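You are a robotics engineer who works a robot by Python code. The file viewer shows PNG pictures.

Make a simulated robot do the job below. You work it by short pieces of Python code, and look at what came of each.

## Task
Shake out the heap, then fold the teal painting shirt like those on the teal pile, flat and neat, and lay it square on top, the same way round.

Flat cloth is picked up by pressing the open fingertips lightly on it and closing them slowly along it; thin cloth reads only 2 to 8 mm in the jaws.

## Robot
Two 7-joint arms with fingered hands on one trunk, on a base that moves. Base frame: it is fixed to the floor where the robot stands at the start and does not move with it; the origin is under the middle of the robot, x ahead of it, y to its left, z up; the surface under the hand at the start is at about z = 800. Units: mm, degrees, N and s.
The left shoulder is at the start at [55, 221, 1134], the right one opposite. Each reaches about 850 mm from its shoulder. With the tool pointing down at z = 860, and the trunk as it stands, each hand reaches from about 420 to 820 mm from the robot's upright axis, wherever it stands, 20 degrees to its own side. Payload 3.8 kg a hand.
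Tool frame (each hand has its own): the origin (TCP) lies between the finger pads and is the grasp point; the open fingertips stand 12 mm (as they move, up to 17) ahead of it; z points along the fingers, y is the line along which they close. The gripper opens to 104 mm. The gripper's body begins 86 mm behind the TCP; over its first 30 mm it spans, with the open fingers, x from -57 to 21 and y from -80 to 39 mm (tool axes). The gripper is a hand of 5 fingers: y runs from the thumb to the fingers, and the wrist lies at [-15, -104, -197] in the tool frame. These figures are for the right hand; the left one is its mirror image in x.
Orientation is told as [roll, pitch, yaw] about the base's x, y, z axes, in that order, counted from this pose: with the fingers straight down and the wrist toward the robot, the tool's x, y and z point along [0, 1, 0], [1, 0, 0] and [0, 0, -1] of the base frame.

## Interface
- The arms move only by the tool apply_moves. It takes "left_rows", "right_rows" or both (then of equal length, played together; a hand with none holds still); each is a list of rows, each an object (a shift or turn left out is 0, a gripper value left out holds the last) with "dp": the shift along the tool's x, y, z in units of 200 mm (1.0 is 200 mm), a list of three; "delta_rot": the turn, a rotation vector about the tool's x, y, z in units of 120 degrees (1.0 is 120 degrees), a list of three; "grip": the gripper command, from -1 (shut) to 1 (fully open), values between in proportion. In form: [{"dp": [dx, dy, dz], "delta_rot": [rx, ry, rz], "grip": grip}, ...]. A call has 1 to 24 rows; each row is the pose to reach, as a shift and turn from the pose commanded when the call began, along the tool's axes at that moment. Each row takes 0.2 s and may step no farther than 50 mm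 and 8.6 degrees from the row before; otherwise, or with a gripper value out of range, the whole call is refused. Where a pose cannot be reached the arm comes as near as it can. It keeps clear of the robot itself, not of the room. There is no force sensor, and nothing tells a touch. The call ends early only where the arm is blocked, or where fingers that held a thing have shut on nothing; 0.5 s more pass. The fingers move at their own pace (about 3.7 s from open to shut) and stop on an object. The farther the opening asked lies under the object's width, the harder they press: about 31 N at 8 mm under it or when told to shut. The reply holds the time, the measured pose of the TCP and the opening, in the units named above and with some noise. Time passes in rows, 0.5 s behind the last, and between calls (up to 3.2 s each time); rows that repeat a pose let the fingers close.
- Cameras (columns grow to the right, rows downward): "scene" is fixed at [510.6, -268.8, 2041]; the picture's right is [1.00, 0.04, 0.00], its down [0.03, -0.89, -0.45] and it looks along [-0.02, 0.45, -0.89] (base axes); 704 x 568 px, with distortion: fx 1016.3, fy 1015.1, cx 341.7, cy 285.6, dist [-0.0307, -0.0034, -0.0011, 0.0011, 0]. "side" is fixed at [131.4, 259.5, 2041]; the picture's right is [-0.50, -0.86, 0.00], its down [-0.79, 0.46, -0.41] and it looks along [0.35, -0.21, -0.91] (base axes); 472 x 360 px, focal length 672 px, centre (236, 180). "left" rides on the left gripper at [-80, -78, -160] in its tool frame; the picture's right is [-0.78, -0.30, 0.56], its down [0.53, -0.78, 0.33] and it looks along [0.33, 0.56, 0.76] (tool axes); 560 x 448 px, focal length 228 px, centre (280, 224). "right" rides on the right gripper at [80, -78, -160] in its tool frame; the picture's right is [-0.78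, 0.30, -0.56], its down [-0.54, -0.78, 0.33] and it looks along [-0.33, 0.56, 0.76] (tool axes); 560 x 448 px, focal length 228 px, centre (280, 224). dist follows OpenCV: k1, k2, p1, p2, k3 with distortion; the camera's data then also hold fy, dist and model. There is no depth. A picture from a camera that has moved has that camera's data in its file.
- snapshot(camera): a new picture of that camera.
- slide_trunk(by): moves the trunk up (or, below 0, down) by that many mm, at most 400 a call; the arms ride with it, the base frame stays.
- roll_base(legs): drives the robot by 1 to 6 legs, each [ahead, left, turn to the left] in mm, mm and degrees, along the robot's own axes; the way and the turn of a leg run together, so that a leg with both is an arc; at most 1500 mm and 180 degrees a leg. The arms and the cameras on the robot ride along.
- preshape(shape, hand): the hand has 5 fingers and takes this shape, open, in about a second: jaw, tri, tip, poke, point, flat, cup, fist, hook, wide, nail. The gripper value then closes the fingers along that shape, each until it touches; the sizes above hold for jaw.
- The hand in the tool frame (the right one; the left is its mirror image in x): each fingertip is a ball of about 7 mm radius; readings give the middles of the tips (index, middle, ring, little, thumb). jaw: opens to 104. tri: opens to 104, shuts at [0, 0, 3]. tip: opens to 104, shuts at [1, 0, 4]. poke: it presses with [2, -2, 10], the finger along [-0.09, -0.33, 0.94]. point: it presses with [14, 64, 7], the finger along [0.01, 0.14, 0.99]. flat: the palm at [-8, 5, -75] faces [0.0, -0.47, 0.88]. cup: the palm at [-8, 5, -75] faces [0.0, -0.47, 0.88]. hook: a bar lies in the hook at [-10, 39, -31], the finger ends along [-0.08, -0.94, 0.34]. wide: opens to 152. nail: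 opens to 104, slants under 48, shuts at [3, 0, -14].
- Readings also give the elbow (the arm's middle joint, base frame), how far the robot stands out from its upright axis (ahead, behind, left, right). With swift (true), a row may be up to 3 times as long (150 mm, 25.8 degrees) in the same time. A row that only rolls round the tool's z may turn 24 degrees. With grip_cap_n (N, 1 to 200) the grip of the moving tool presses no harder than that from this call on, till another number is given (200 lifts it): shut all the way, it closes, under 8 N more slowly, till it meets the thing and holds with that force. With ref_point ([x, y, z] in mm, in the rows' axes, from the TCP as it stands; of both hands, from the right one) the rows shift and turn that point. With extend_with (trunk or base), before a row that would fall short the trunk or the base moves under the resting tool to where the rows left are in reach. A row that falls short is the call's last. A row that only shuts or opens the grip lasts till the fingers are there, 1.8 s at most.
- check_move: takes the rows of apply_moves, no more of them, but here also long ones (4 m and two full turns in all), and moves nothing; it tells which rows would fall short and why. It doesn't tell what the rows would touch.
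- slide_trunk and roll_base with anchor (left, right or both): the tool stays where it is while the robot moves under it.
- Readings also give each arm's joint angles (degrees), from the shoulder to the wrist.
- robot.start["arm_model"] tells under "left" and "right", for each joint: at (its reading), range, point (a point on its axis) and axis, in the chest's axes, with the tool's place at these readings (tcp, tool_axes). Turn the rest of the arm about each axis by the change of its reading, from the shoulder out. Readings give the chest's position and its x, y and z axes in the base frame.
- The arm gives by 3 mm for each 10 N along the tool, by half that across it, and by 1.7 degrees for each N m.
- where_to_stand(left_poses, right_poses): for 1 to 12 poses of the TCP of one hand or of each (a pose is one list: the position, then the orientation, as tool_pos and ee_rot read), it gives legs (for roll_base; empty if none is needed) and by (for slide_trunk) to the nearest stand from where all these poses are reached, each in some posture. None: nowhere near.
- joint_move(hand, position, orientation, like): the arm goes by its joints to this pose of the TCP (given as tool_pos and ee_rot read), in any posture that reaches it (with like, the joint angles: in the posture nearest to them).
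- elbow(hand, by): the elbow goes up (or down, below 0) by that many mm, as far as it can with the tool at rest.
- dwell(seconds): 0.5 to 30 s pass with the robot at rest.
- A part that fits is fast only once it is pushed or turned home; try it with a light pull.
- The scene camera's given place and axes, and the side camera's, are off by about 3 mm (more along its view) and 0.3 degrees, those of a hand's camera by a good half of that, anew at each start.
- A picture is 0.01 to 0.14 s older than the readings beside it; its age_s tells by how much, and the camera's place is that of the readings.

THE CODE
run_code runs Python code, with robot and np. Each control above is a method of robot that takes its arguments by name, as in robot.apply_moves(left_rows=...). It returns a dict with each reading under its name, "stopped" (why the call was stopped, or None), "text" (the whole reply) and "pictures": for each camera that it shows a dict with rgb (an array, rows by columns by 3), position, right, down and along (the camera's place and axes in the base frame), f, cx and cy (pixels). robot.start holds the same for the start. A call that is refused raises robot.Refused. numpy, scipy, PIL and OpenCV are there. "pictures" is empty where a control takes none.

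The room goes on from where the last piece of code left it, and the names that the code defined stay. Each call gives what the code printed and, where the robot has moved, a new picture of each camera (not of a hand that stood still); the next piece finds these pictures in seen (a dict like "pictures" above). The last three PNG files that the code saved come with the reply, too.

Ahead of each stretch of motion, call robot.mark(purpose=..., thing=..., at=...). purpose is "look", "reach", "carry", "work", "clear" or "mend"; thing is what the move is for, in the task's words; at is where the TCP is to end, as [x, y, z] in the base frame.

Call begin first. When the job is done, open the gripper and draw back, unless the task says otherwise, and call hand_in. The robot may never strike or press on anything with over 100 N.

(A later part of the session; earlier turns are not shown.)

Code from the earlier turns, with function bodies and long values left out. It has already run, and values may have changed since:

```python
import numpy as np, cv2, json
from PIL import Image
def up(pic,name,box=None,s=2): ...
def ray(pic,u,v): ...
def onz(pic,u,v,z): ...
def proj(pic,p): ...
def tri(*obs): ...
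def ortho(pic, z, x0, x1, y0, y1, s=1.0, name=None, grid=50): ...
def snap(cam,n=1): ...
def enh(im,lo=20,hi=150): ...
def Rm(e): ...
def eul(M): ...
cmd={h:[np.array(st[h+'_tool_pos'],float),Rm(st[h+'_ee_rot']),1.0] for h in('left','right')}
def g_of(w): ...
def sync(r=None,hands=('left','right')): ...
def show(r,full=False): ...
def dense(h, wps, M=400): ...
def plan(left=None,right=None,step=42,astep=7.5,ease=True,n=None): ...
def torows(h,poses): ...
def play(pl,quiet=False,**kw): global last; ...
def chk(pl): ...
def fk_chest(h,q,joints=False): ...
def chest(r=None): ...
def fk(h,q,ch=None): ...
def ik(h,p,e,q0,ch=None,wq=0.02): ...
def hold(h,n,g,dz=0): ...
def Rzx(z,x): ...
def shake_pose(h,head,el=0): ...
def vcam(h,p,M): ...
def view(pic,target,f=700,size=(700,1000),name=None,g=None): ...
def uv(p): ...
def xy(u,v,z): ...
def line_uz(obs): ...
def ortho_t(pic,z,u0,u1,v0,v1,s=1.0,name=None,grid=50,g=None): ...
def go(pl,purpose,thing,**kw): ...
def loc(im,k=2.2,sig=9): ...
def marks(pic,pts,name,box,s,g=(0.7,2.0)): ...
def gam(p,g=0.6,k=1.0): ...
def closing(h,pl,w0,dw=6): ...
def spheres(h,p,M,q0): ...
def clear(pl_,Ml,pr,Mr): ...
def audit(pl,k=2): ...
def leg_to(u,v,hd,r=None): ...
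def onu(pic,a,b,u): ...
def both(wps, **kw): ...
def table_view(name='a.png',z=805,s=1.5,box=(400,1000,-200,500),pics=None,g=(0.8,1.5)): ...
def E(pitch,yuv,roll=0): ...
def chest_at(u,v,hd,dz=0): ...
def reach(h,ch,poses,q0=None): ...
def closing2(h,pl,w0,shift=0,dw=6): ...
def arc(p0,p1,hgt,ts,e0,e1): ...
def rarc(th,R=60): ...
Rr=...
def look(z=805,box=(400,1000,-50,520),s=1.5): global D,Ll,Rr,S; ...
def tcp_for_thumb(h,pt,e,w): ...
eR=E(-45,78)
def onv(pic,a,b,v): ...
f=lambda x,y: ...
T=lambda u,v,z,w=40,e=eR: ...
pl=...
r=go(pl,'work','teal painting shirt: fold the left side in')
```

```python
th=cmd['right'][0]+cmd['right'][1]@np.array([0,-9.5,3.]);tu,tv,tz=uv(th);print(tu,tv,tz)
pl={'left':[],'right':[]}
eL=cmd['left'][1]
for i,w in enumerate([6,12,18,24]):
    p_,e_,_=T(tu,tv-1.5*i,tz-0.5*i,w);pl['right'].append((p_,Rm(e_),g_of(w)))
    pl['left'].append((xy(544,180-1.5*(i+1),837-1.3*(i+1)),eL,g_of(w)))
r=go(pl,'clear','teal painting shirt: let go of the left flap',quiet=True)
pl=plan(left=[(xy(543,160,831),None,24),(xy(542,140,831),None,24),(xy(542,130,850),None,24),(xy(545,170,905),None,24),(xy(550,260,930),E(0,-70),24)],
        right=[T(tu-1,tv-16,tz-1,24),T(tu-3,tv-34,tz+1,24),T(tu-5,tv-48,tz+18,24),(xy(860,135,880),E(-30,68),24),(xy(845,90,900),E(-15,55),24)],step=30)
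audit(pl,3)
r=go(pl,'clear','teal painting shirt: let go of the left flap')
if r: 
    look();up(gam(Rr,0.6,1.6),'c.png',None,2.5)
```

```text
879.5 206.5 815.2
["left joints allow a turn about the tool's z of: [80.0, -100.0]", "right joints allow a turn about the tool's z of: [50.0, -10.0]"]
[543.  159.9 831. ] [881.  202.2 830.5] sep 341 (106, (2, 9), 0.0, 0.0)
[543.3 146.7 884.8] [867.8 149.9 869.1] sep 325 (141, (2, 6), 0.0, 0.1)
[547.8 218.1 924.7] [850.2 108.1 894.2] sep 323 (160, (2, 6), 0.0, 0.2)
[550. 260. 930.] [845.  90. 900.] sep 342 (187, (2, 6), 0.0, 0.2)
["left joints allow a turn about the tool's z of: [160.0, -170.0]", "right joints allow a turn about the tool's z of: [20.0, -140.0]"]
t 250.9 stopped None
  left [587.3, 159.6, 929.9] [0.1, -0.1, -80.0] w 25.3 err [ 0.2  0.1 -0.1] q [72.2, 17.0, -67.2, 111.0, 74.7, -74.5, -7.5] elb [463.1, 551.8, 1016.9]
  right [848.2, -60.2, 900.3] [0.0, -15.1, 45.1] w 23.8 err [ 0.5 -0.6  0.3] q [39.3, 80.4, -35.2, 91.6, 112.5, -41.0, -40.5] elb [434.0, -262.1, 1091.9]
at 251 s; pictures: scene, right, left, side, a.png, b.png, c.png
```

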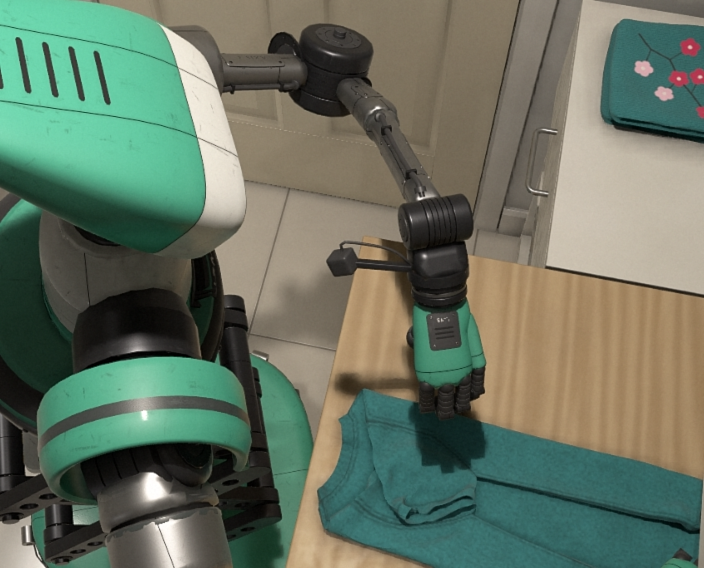

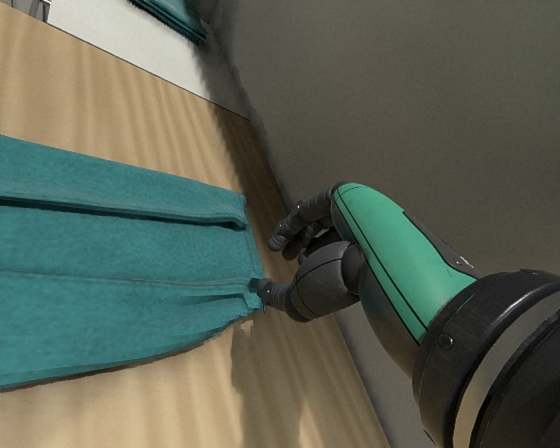

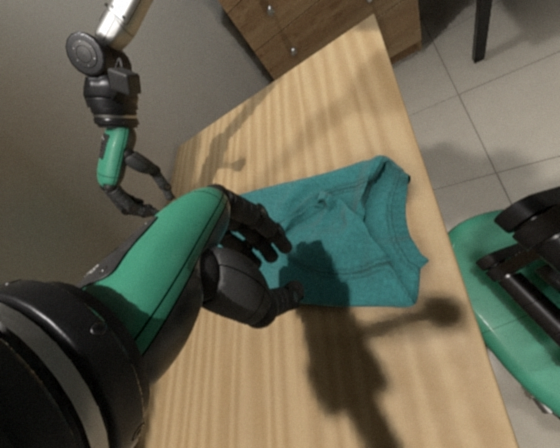

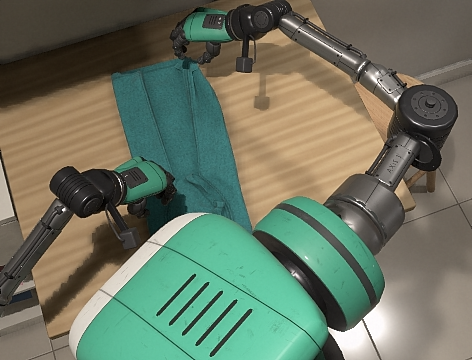

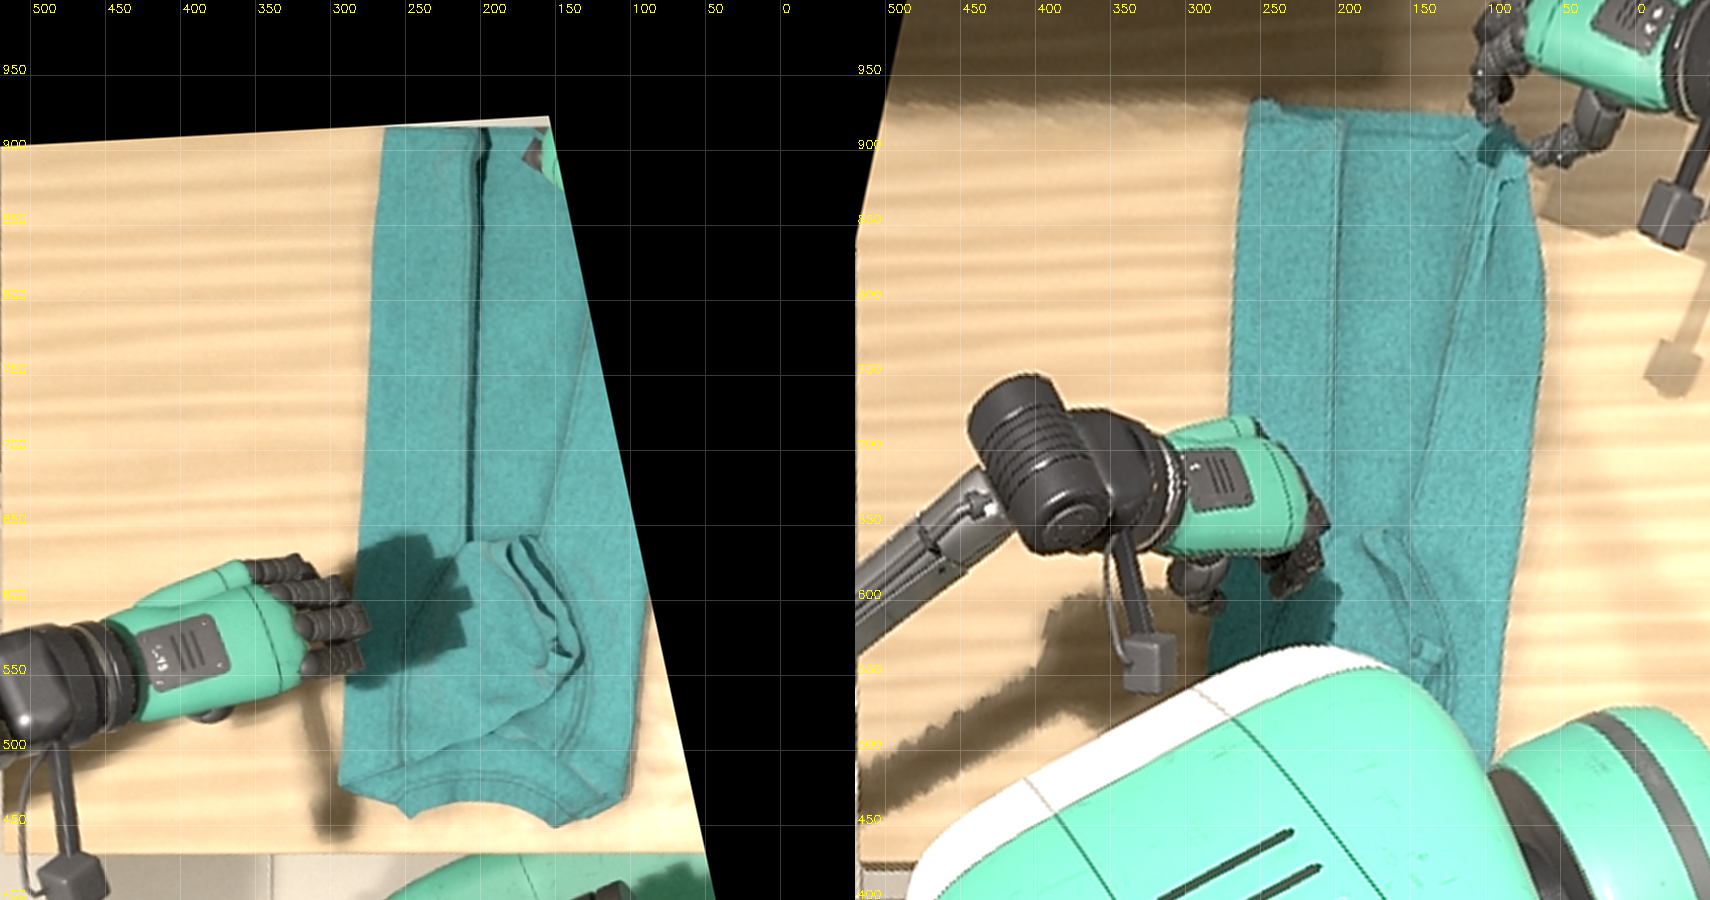

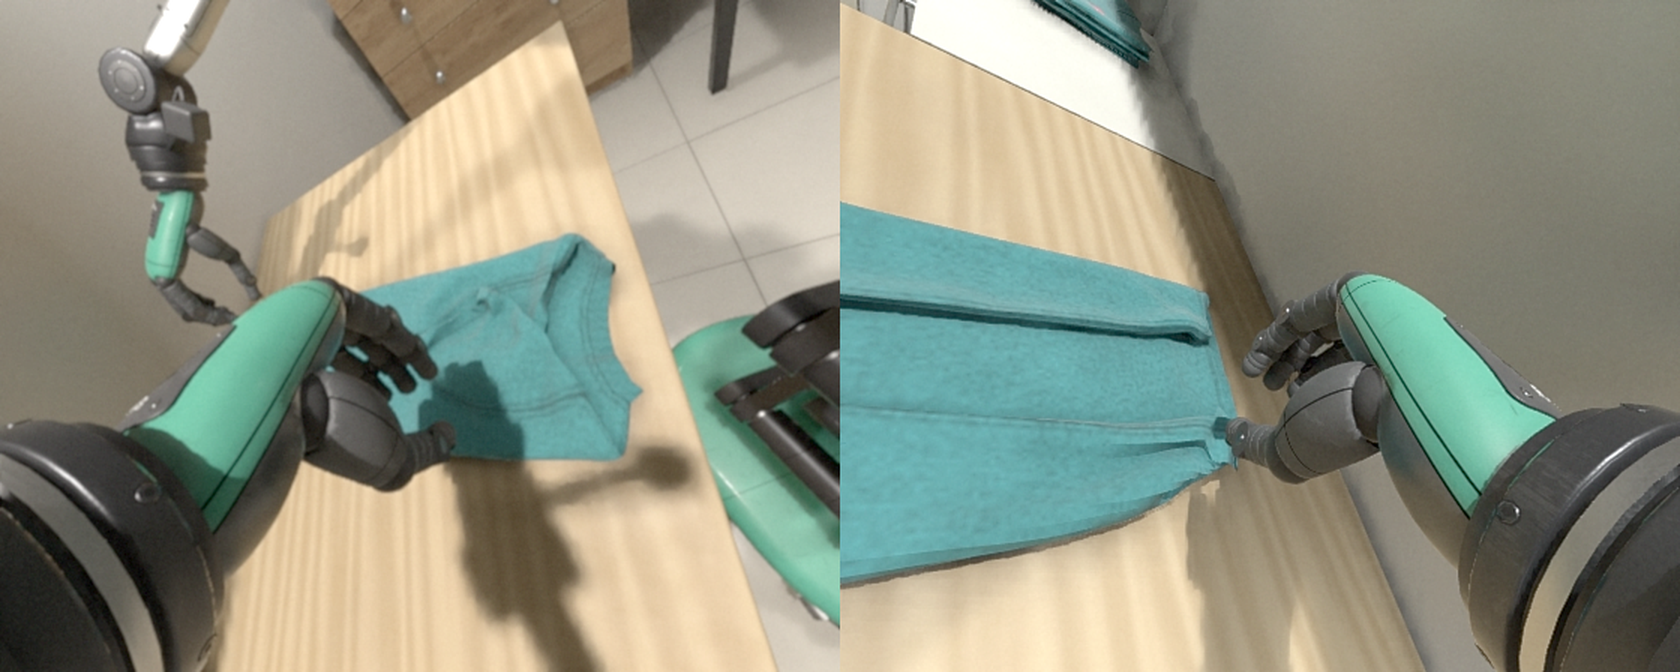

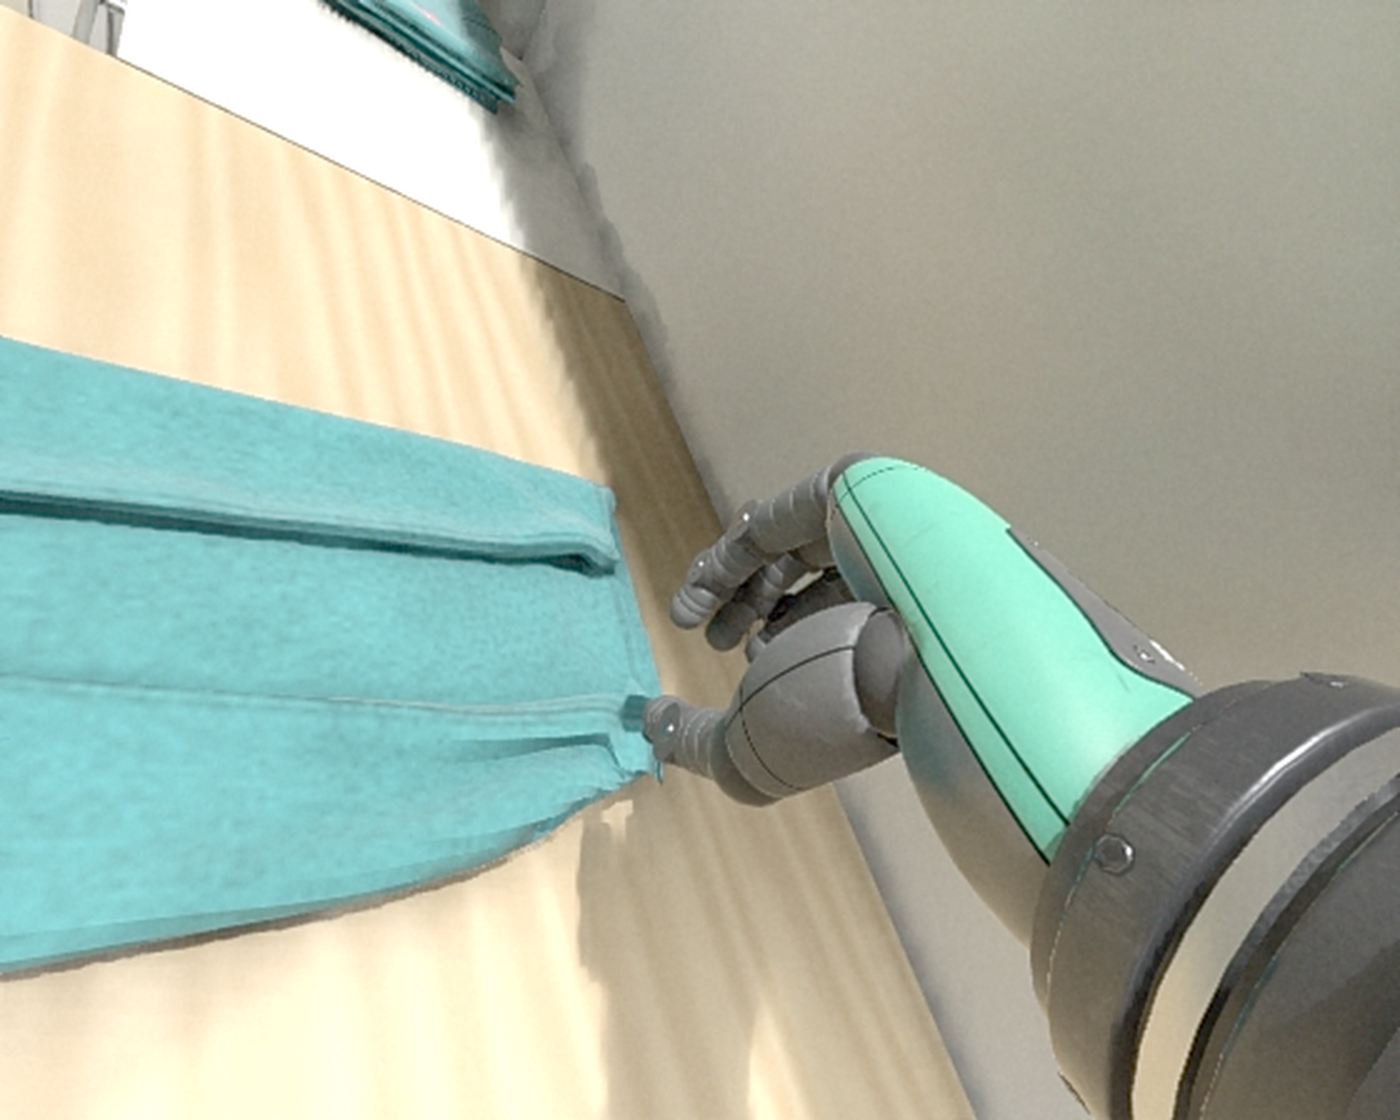

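```python
Rr=snap('right',8);D=snap('side',8)
up(gam(Rr,0.7,1.8),'a.png',(170,250,290,350),10)
up(gam(D,0.8,1.6),'b.png',(150,45,225,105),14)
ims=[ortho_t(p,812,780,960,20,200,4,None,20,(0.75,1.6)) for p in (Rr,D)]
Image.fromarray(np.hstack(ims)).save('c.png')
print(uv(Rr['position']))
```

```text
[ 714.    38.7 1034.7]
at 251 s; pictures: a.png, b.png, c.png
```

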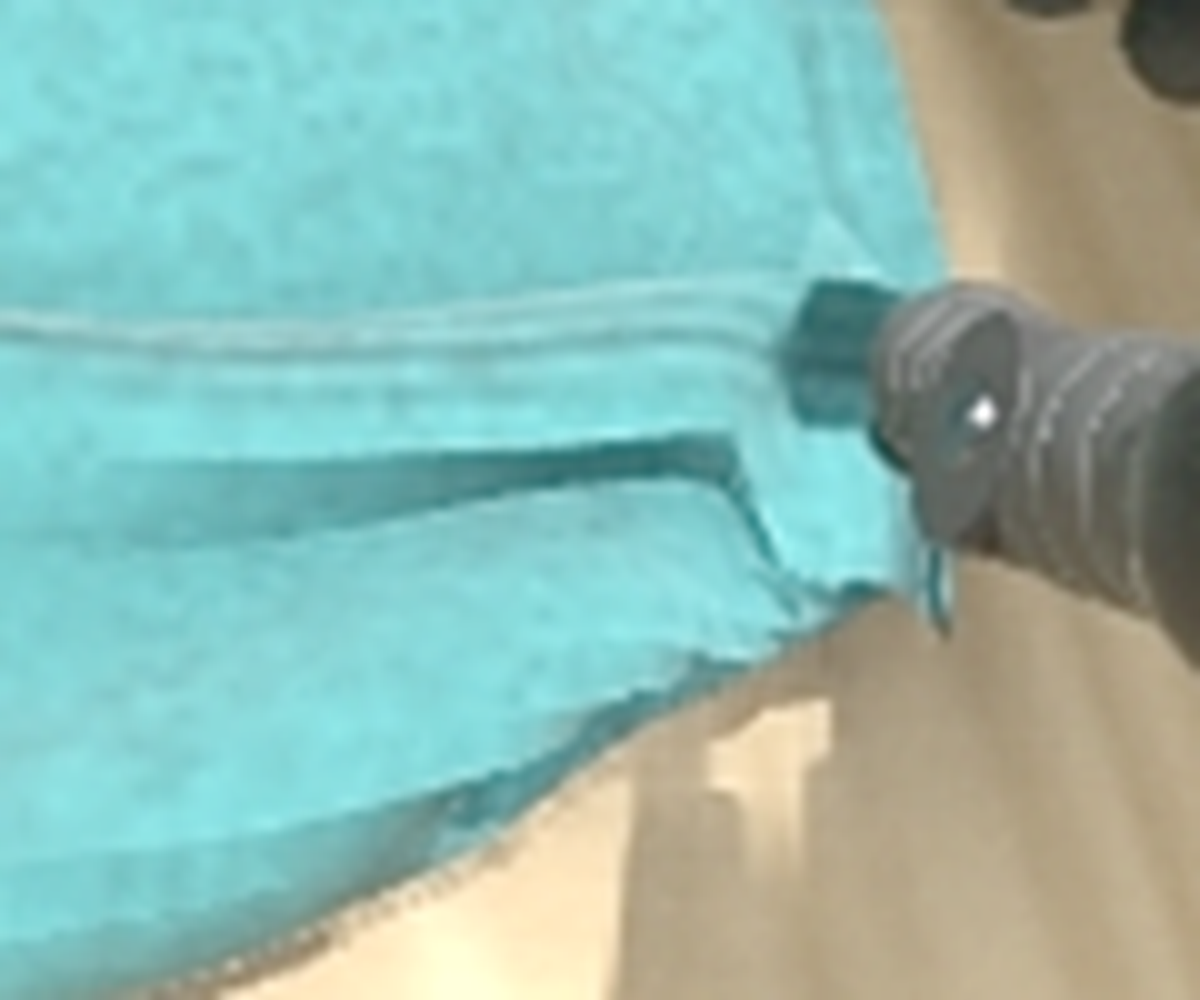

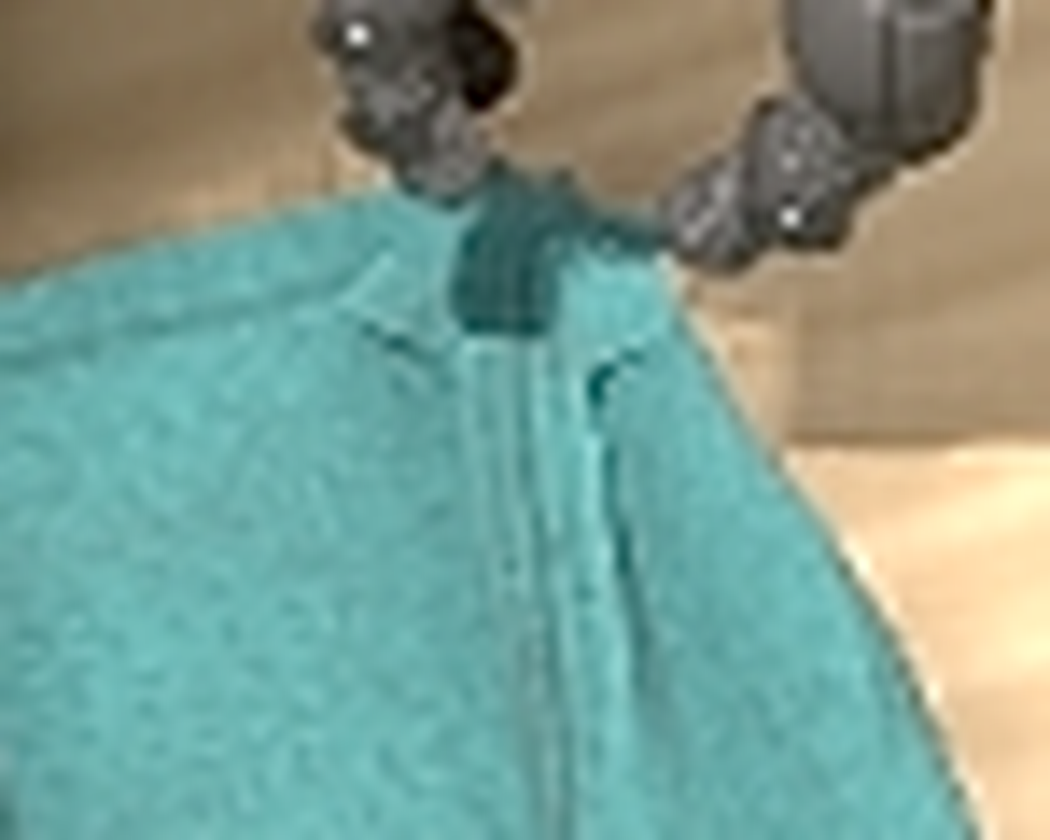

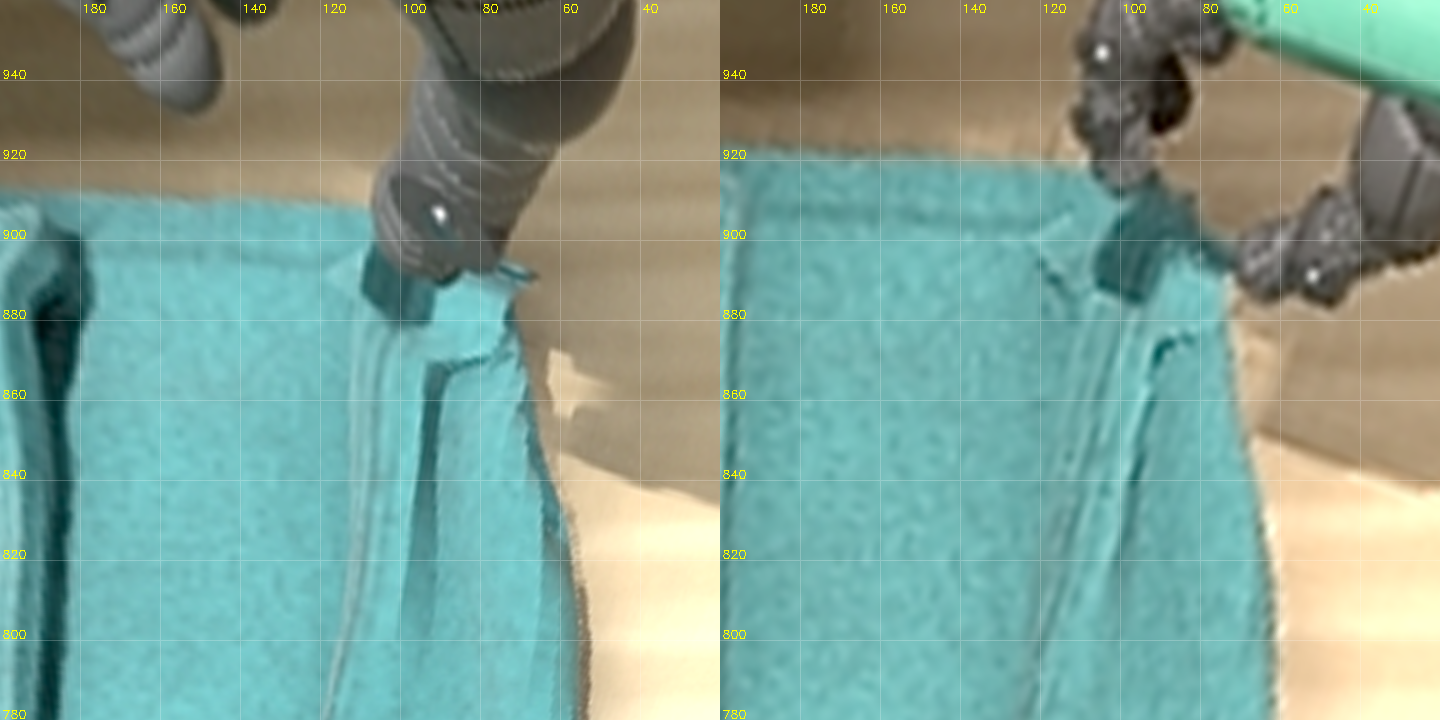

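```python
S=snap('scene',8);Ll=snap('left',8)
def T3(*o):
    p,e=tri(*o);return uv(p),e
print('corner pt',T3((Rr,252.3,271),(D,173.9,65.9)))
print('wrinkle',T3((Rr,243,293),(D,192.2,71.5)))
# left hem corner as reference
up(gam(Rr,0.7,1.8),'a.png',(180,170,280,250),10)
up(gam(S,0.8,1.7),'b.png',(305,375,505,560),6)
up(gam(Ll,0.7,1.7),'c.png',(270,140,440,320),6)
```

```text
corner pt (array([904.2, 121.7, 801.6]), [3.1, 3.1])
wrinkle (array([866.4,  91. , 820. ]), [1.7, 1.7])
at 251 s; pictures: a.png, b.png, c.png
```

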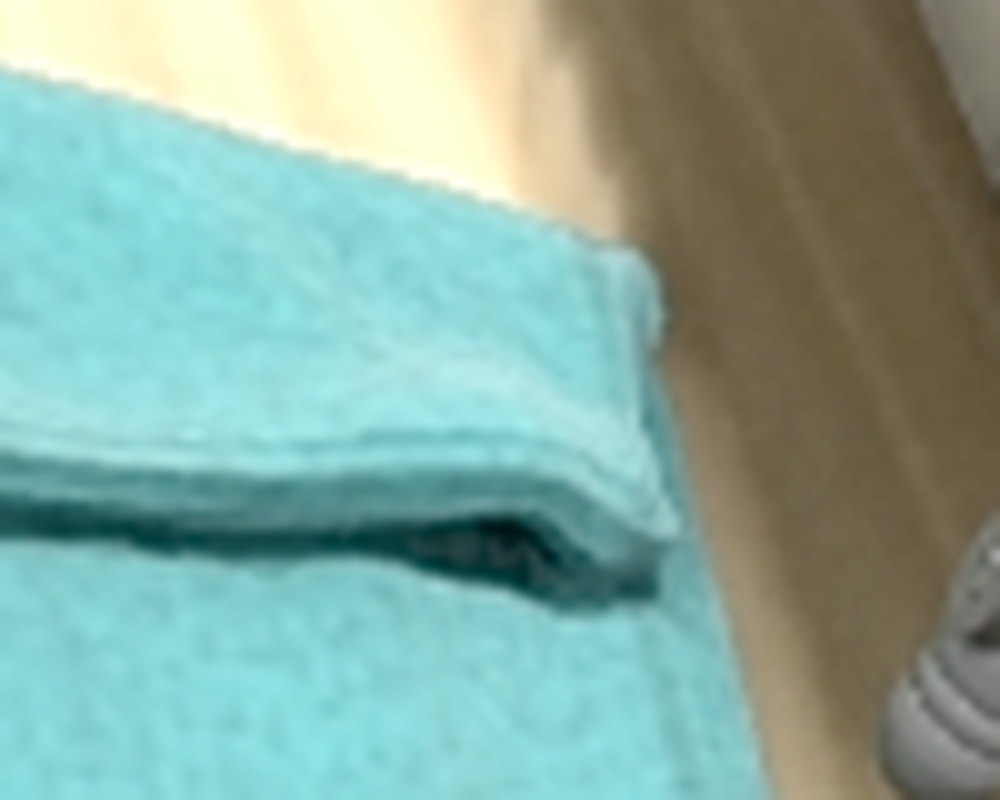

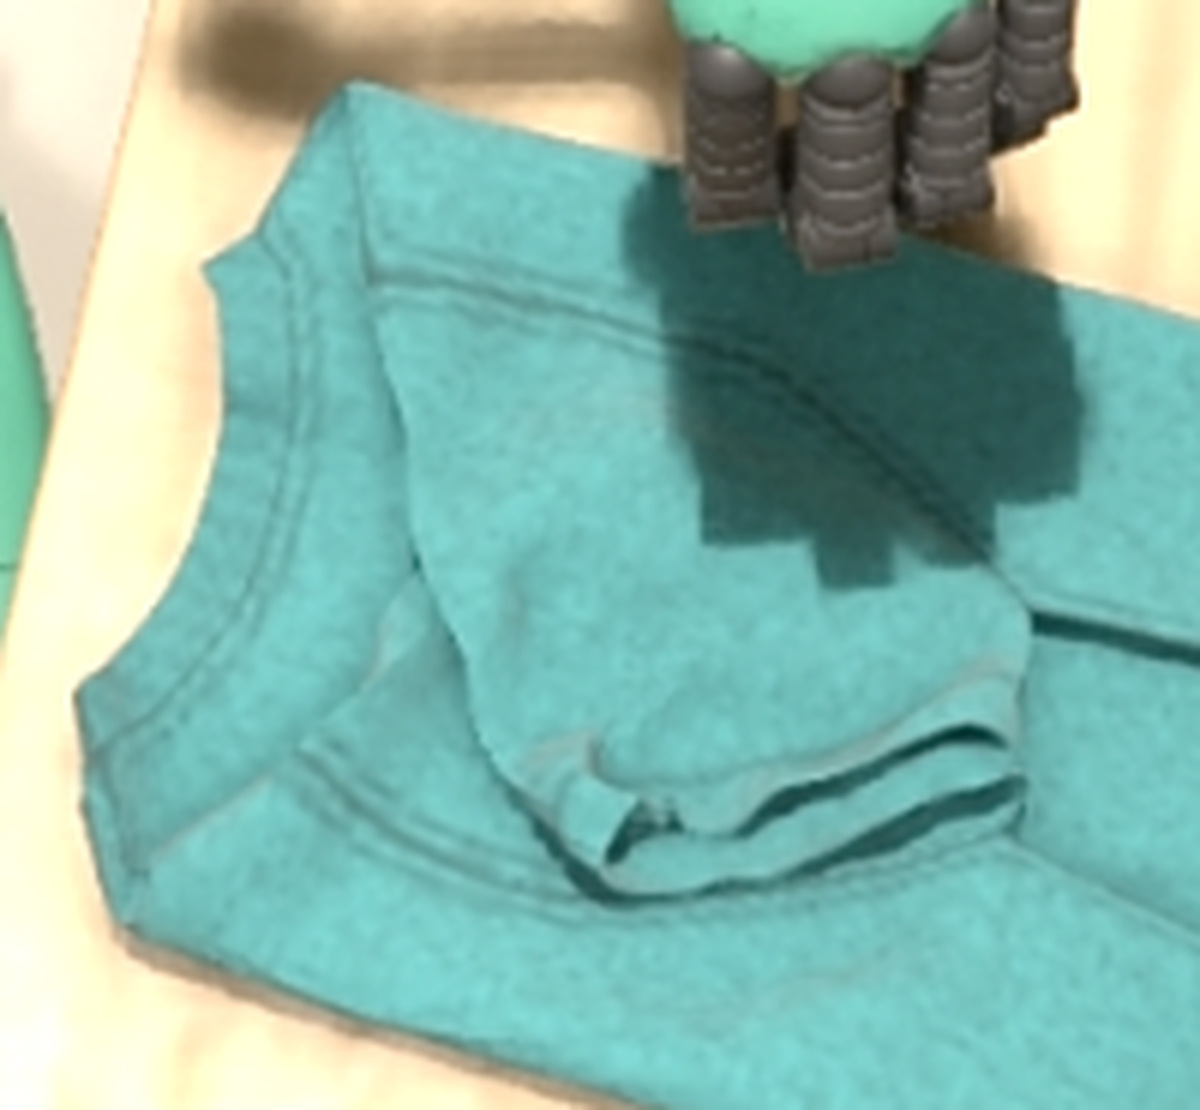

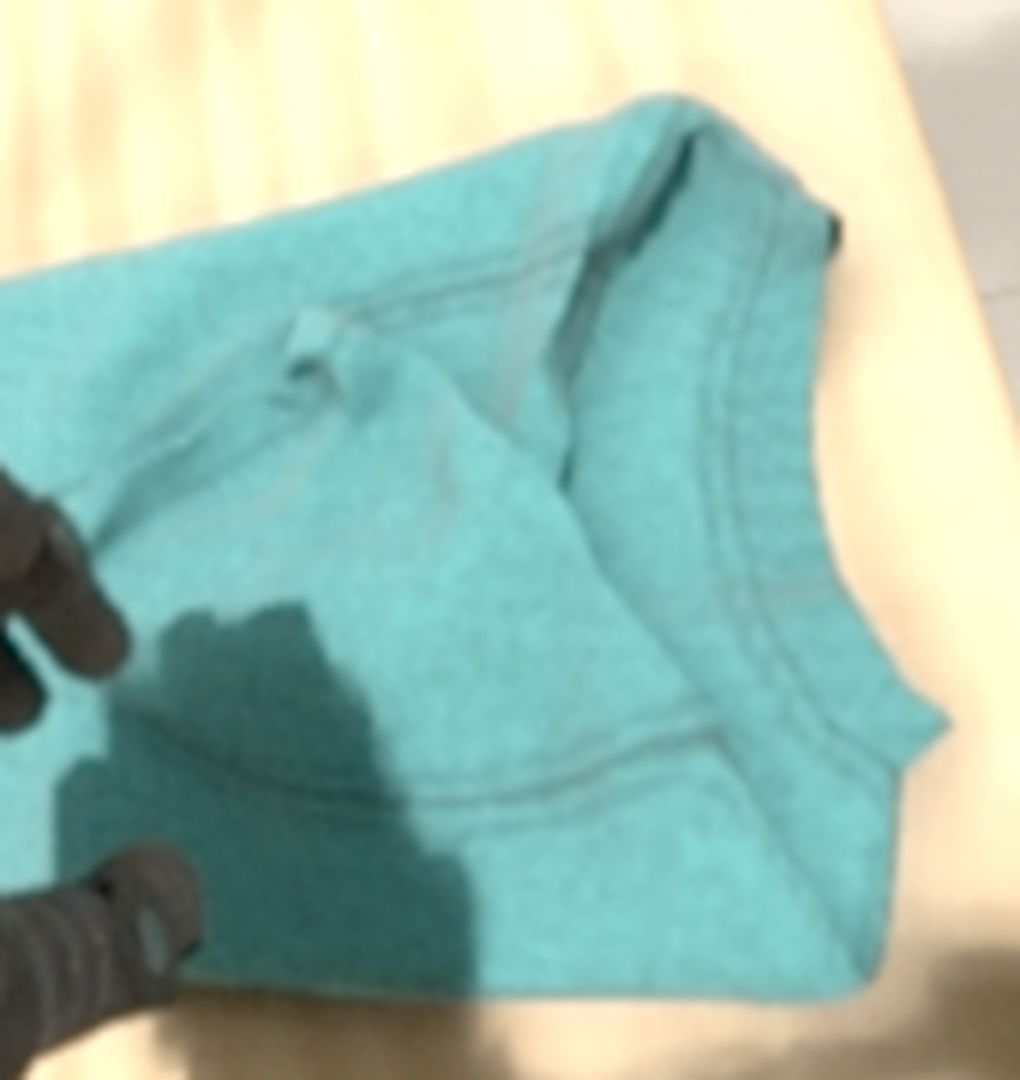

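```python
up(gam(S,0.8,1.2),'a.png',(380,0,704,300),4)
ortho_t(S,0,-100,800,300,1300,1.0,'b.png',100,(0.7,1.3))
ortho_t(Rr,800,600,1100,500,1100,1.6,'c.png',50,(0.8,1.2))
print(uv(onz(S,582,1,800)),uv(onz(S,546,267,800)))
```

```text
[ 686.1 1016.4  800. ] [687.9 524.5 800. ]
at 251 s; pictures: a.png, b.png, c.png
```

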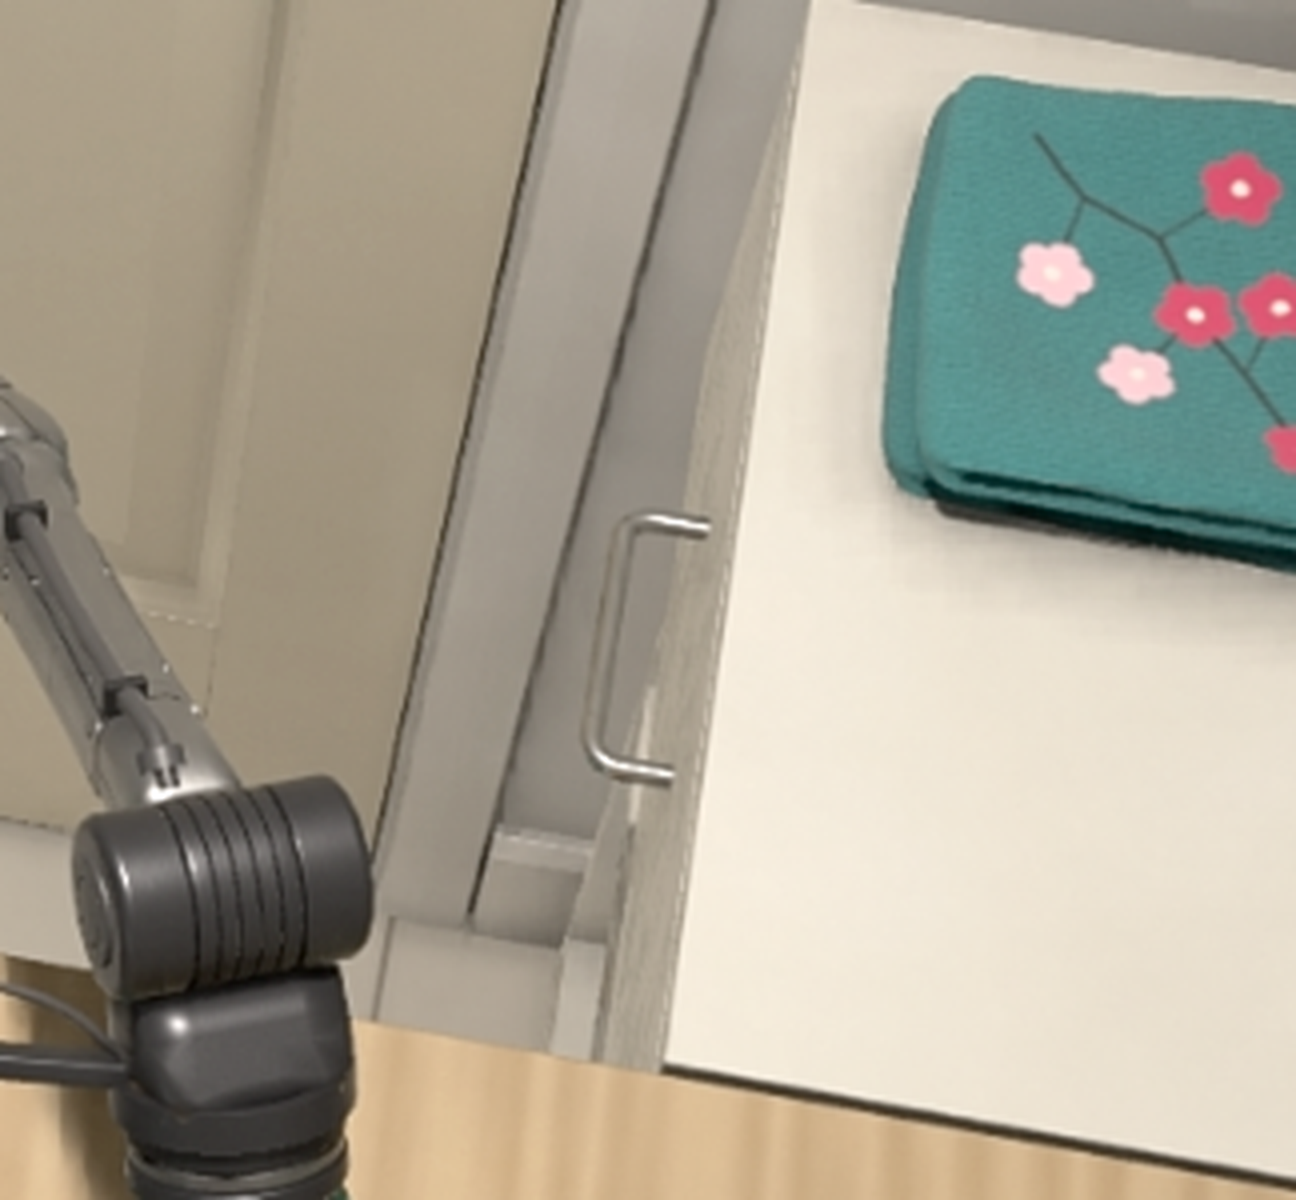

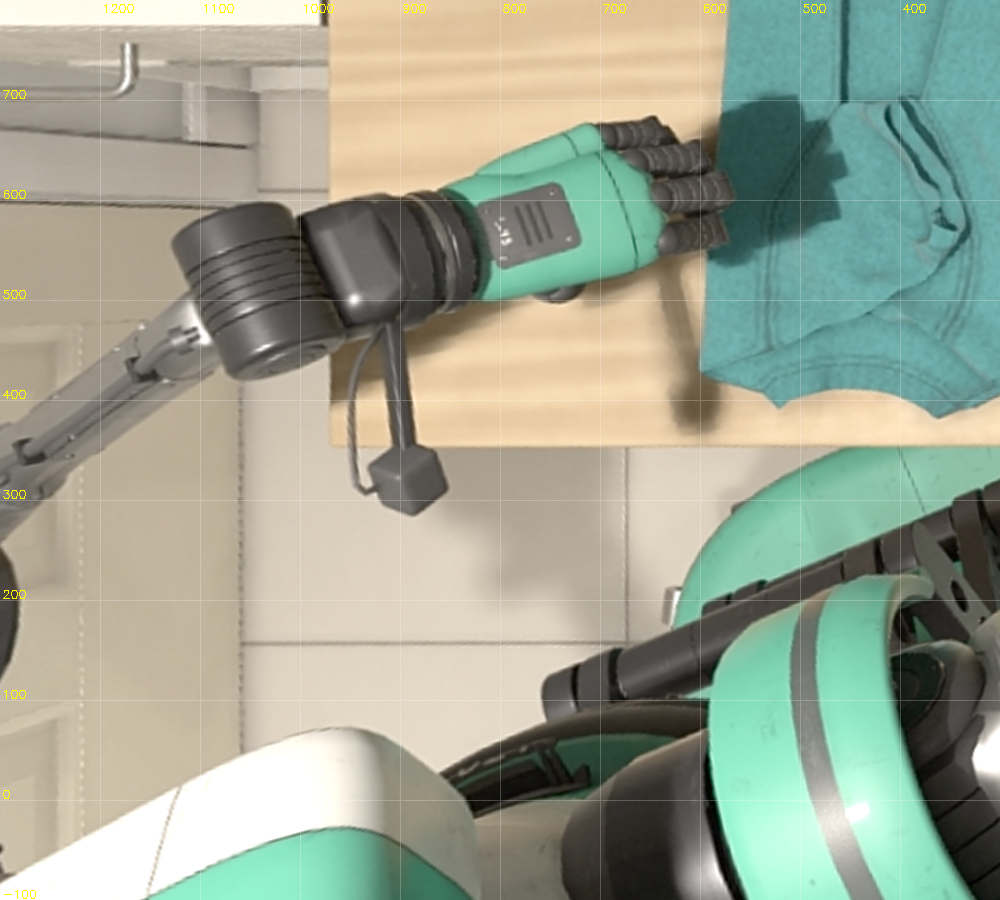

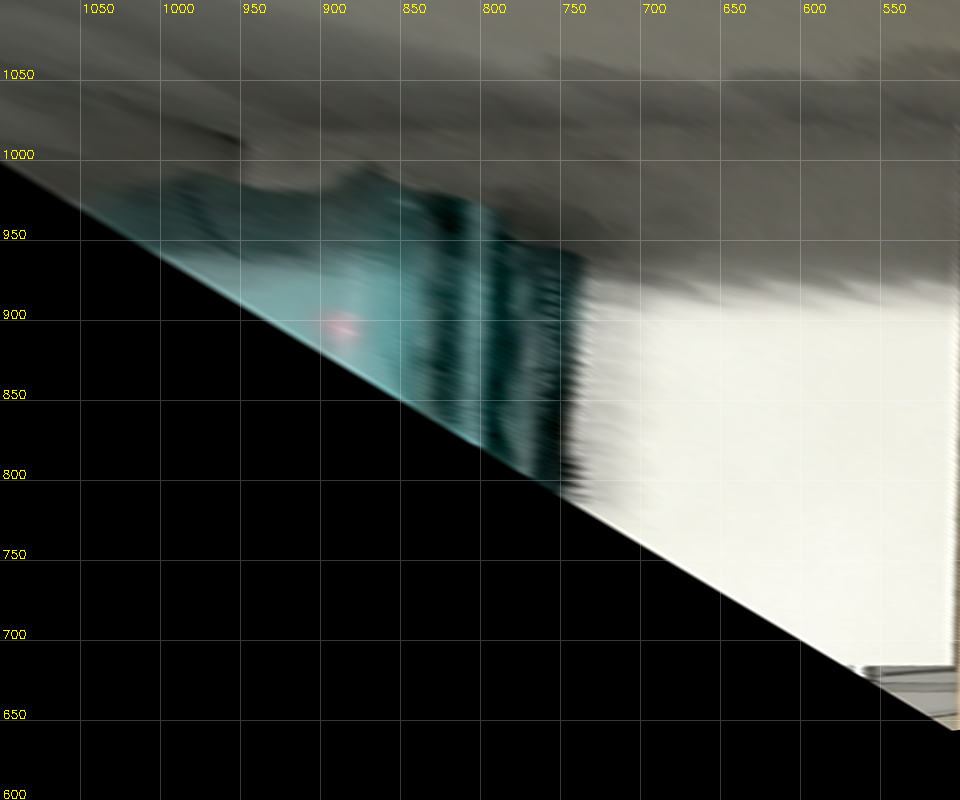

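```python
e=E(-2,80)
pl=plan(right=[(xy(853,91,870),E(-7,72),16),(xy(858,92,838),e,16),(xy(858,92,824),e,16),(xy(858,92,814),e,16)],step=25)
r=go(pl,'mend','teal painting shirt: smooth the pleat at the right hem corner')
if r:
    Rr=snap('right',3);up(gam(Rr,0.65,1.7),'a.png',(140,180,380,380),5)
```

```text
["right joints allow a turn about the tool's z of: [210.0, -30.0]"]
t 252.6 stopped None
  left [587.0, 159.9, 929.9] [0.1, -0.1, -80.0] w 25.3 err [-0.1  0.4 -0.1] q [72.2, 17.0, -67.2, 111.0, 74.7, -74.6, -7.5] elb [463.1, 551.0, 1018.0]
  right [861.2, -60.1, 814.2] [0.0, -2.2, 70.1] w 18.4 err [ 0.4 -0.2  0.2] q [55.0, 56.4, -40.5, 61.7, 101.2, -71.3, -68.5] elb [509.1, -190.9, 1029.0]
at 253 s; pictures: scene, right, side, a.png
```

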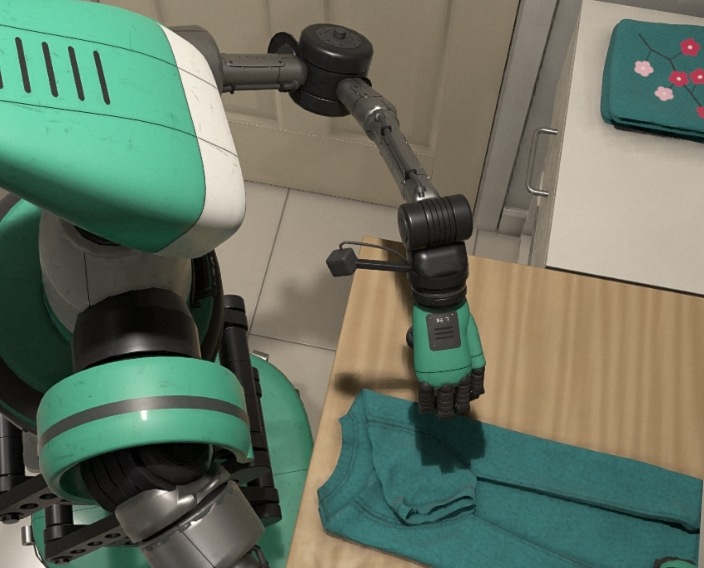

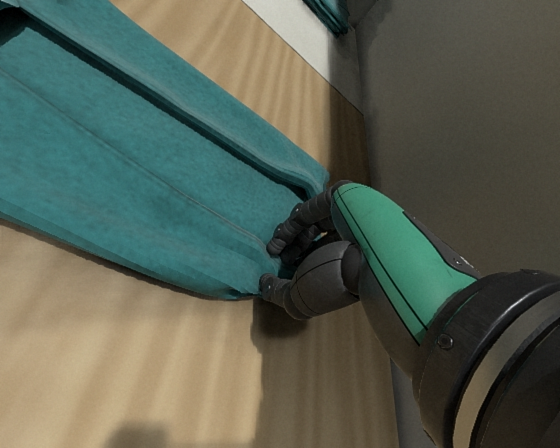

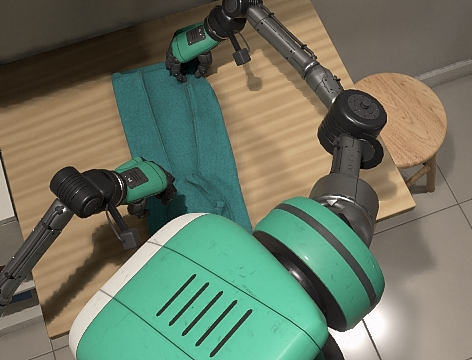

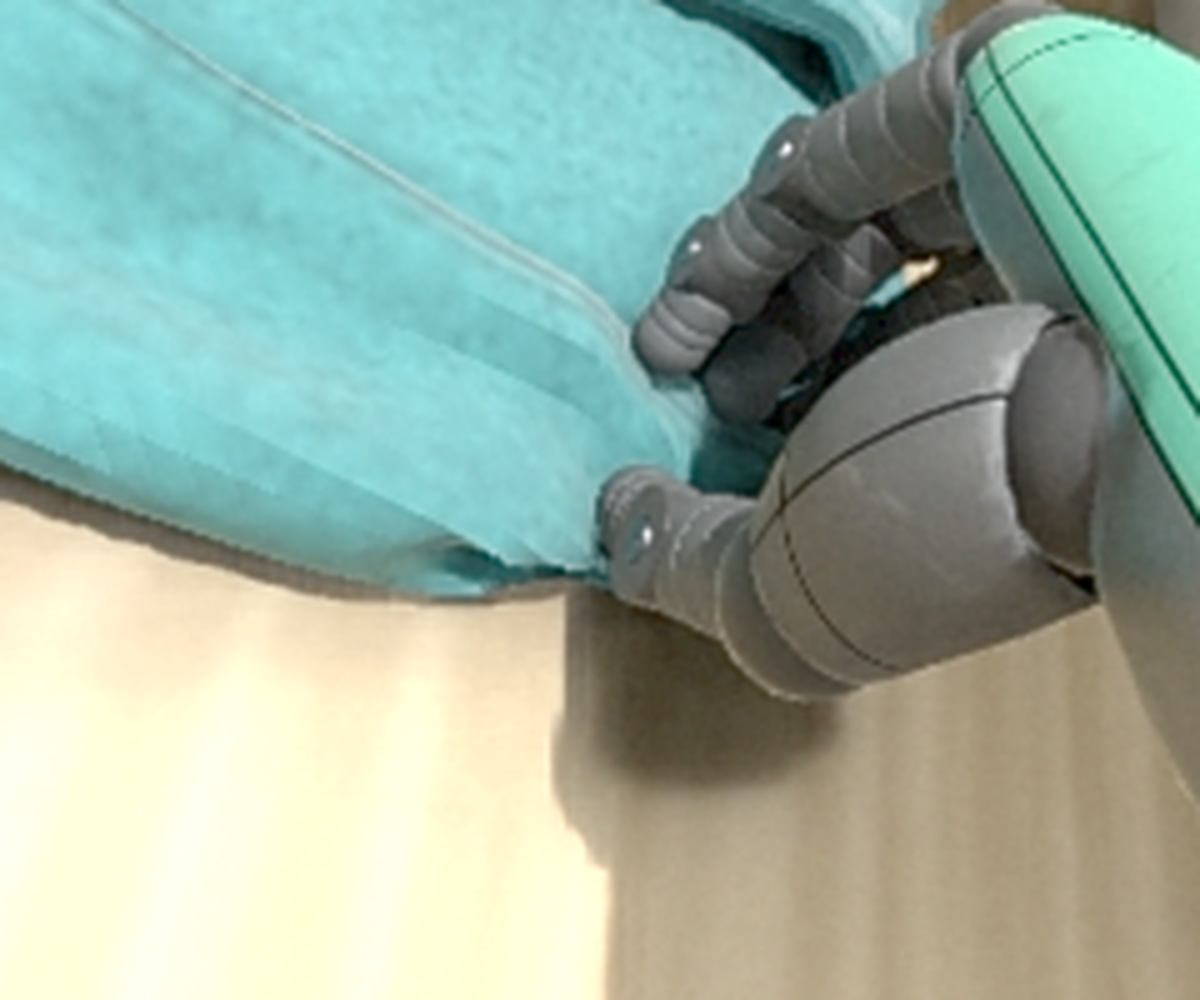

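```python
M=cmd['right'][1];p0=cmd['right'][0]+np.array([0,0,-1.2]);yv=M[:,1]*[1,1,0]
pl={'right':[(p0,M,g_of(18))]+[(p0+yv*(w-18)*0.3,M,g_of(w)) for w in (24,30,36,42)]}
p1=pl['right'][-1][0]
pl['right']+=[(p1,M,g_of(42)),(p1+[0,0,12],M,g_of(42)),(p1+xy(-4,-4,40),M,g_of(42)),(p1+xy(-20,-10,70),M,g_of(42)),(p1+xy(-35,-14,85),M,g_of(42))]
r=go(pl,'mend','teal painting shirt: smooth the pleat at the right hem corner')
if r:
    Rr=snap('right',6);D=snap('side',6);up(gam(Rr,0.65,1.7),'a.png',(150,220,350,400),6)
    ims=[ortho_t(p,810,760,960,20,280,3,None,20,(0.75,1.6)) for p in (Rr,D)]
    Image.fromarray(np.hstack(ims)).save('c.png')
```

```text
["right joints allow a turn about the tool's z of: [220.0, -110.0]"]
t 255.1 stopped None
  left [587.0, 159.8, 929.9] [0.1, -0.1, -80.0] w 25.3 err [-0.1  0.3 -0.1] q [72.3, 17.0, -67.2, 111.0, 74.8, -74.6, -7.5] elb [462.9, 550.9, 1017.0]
  right [826.2, -60.8, 897.4] [0.1, -1.9, 69.9] w 42.8 err [-0.2 -0.  -0.4] q [54.6, 68.3, -38.3, 79.0, 105.6, -73.8, -57.3] elb [479.8, -230.2, 1065.2]
at 255 s; pictures: scene, right, side, a.png, c.png
```

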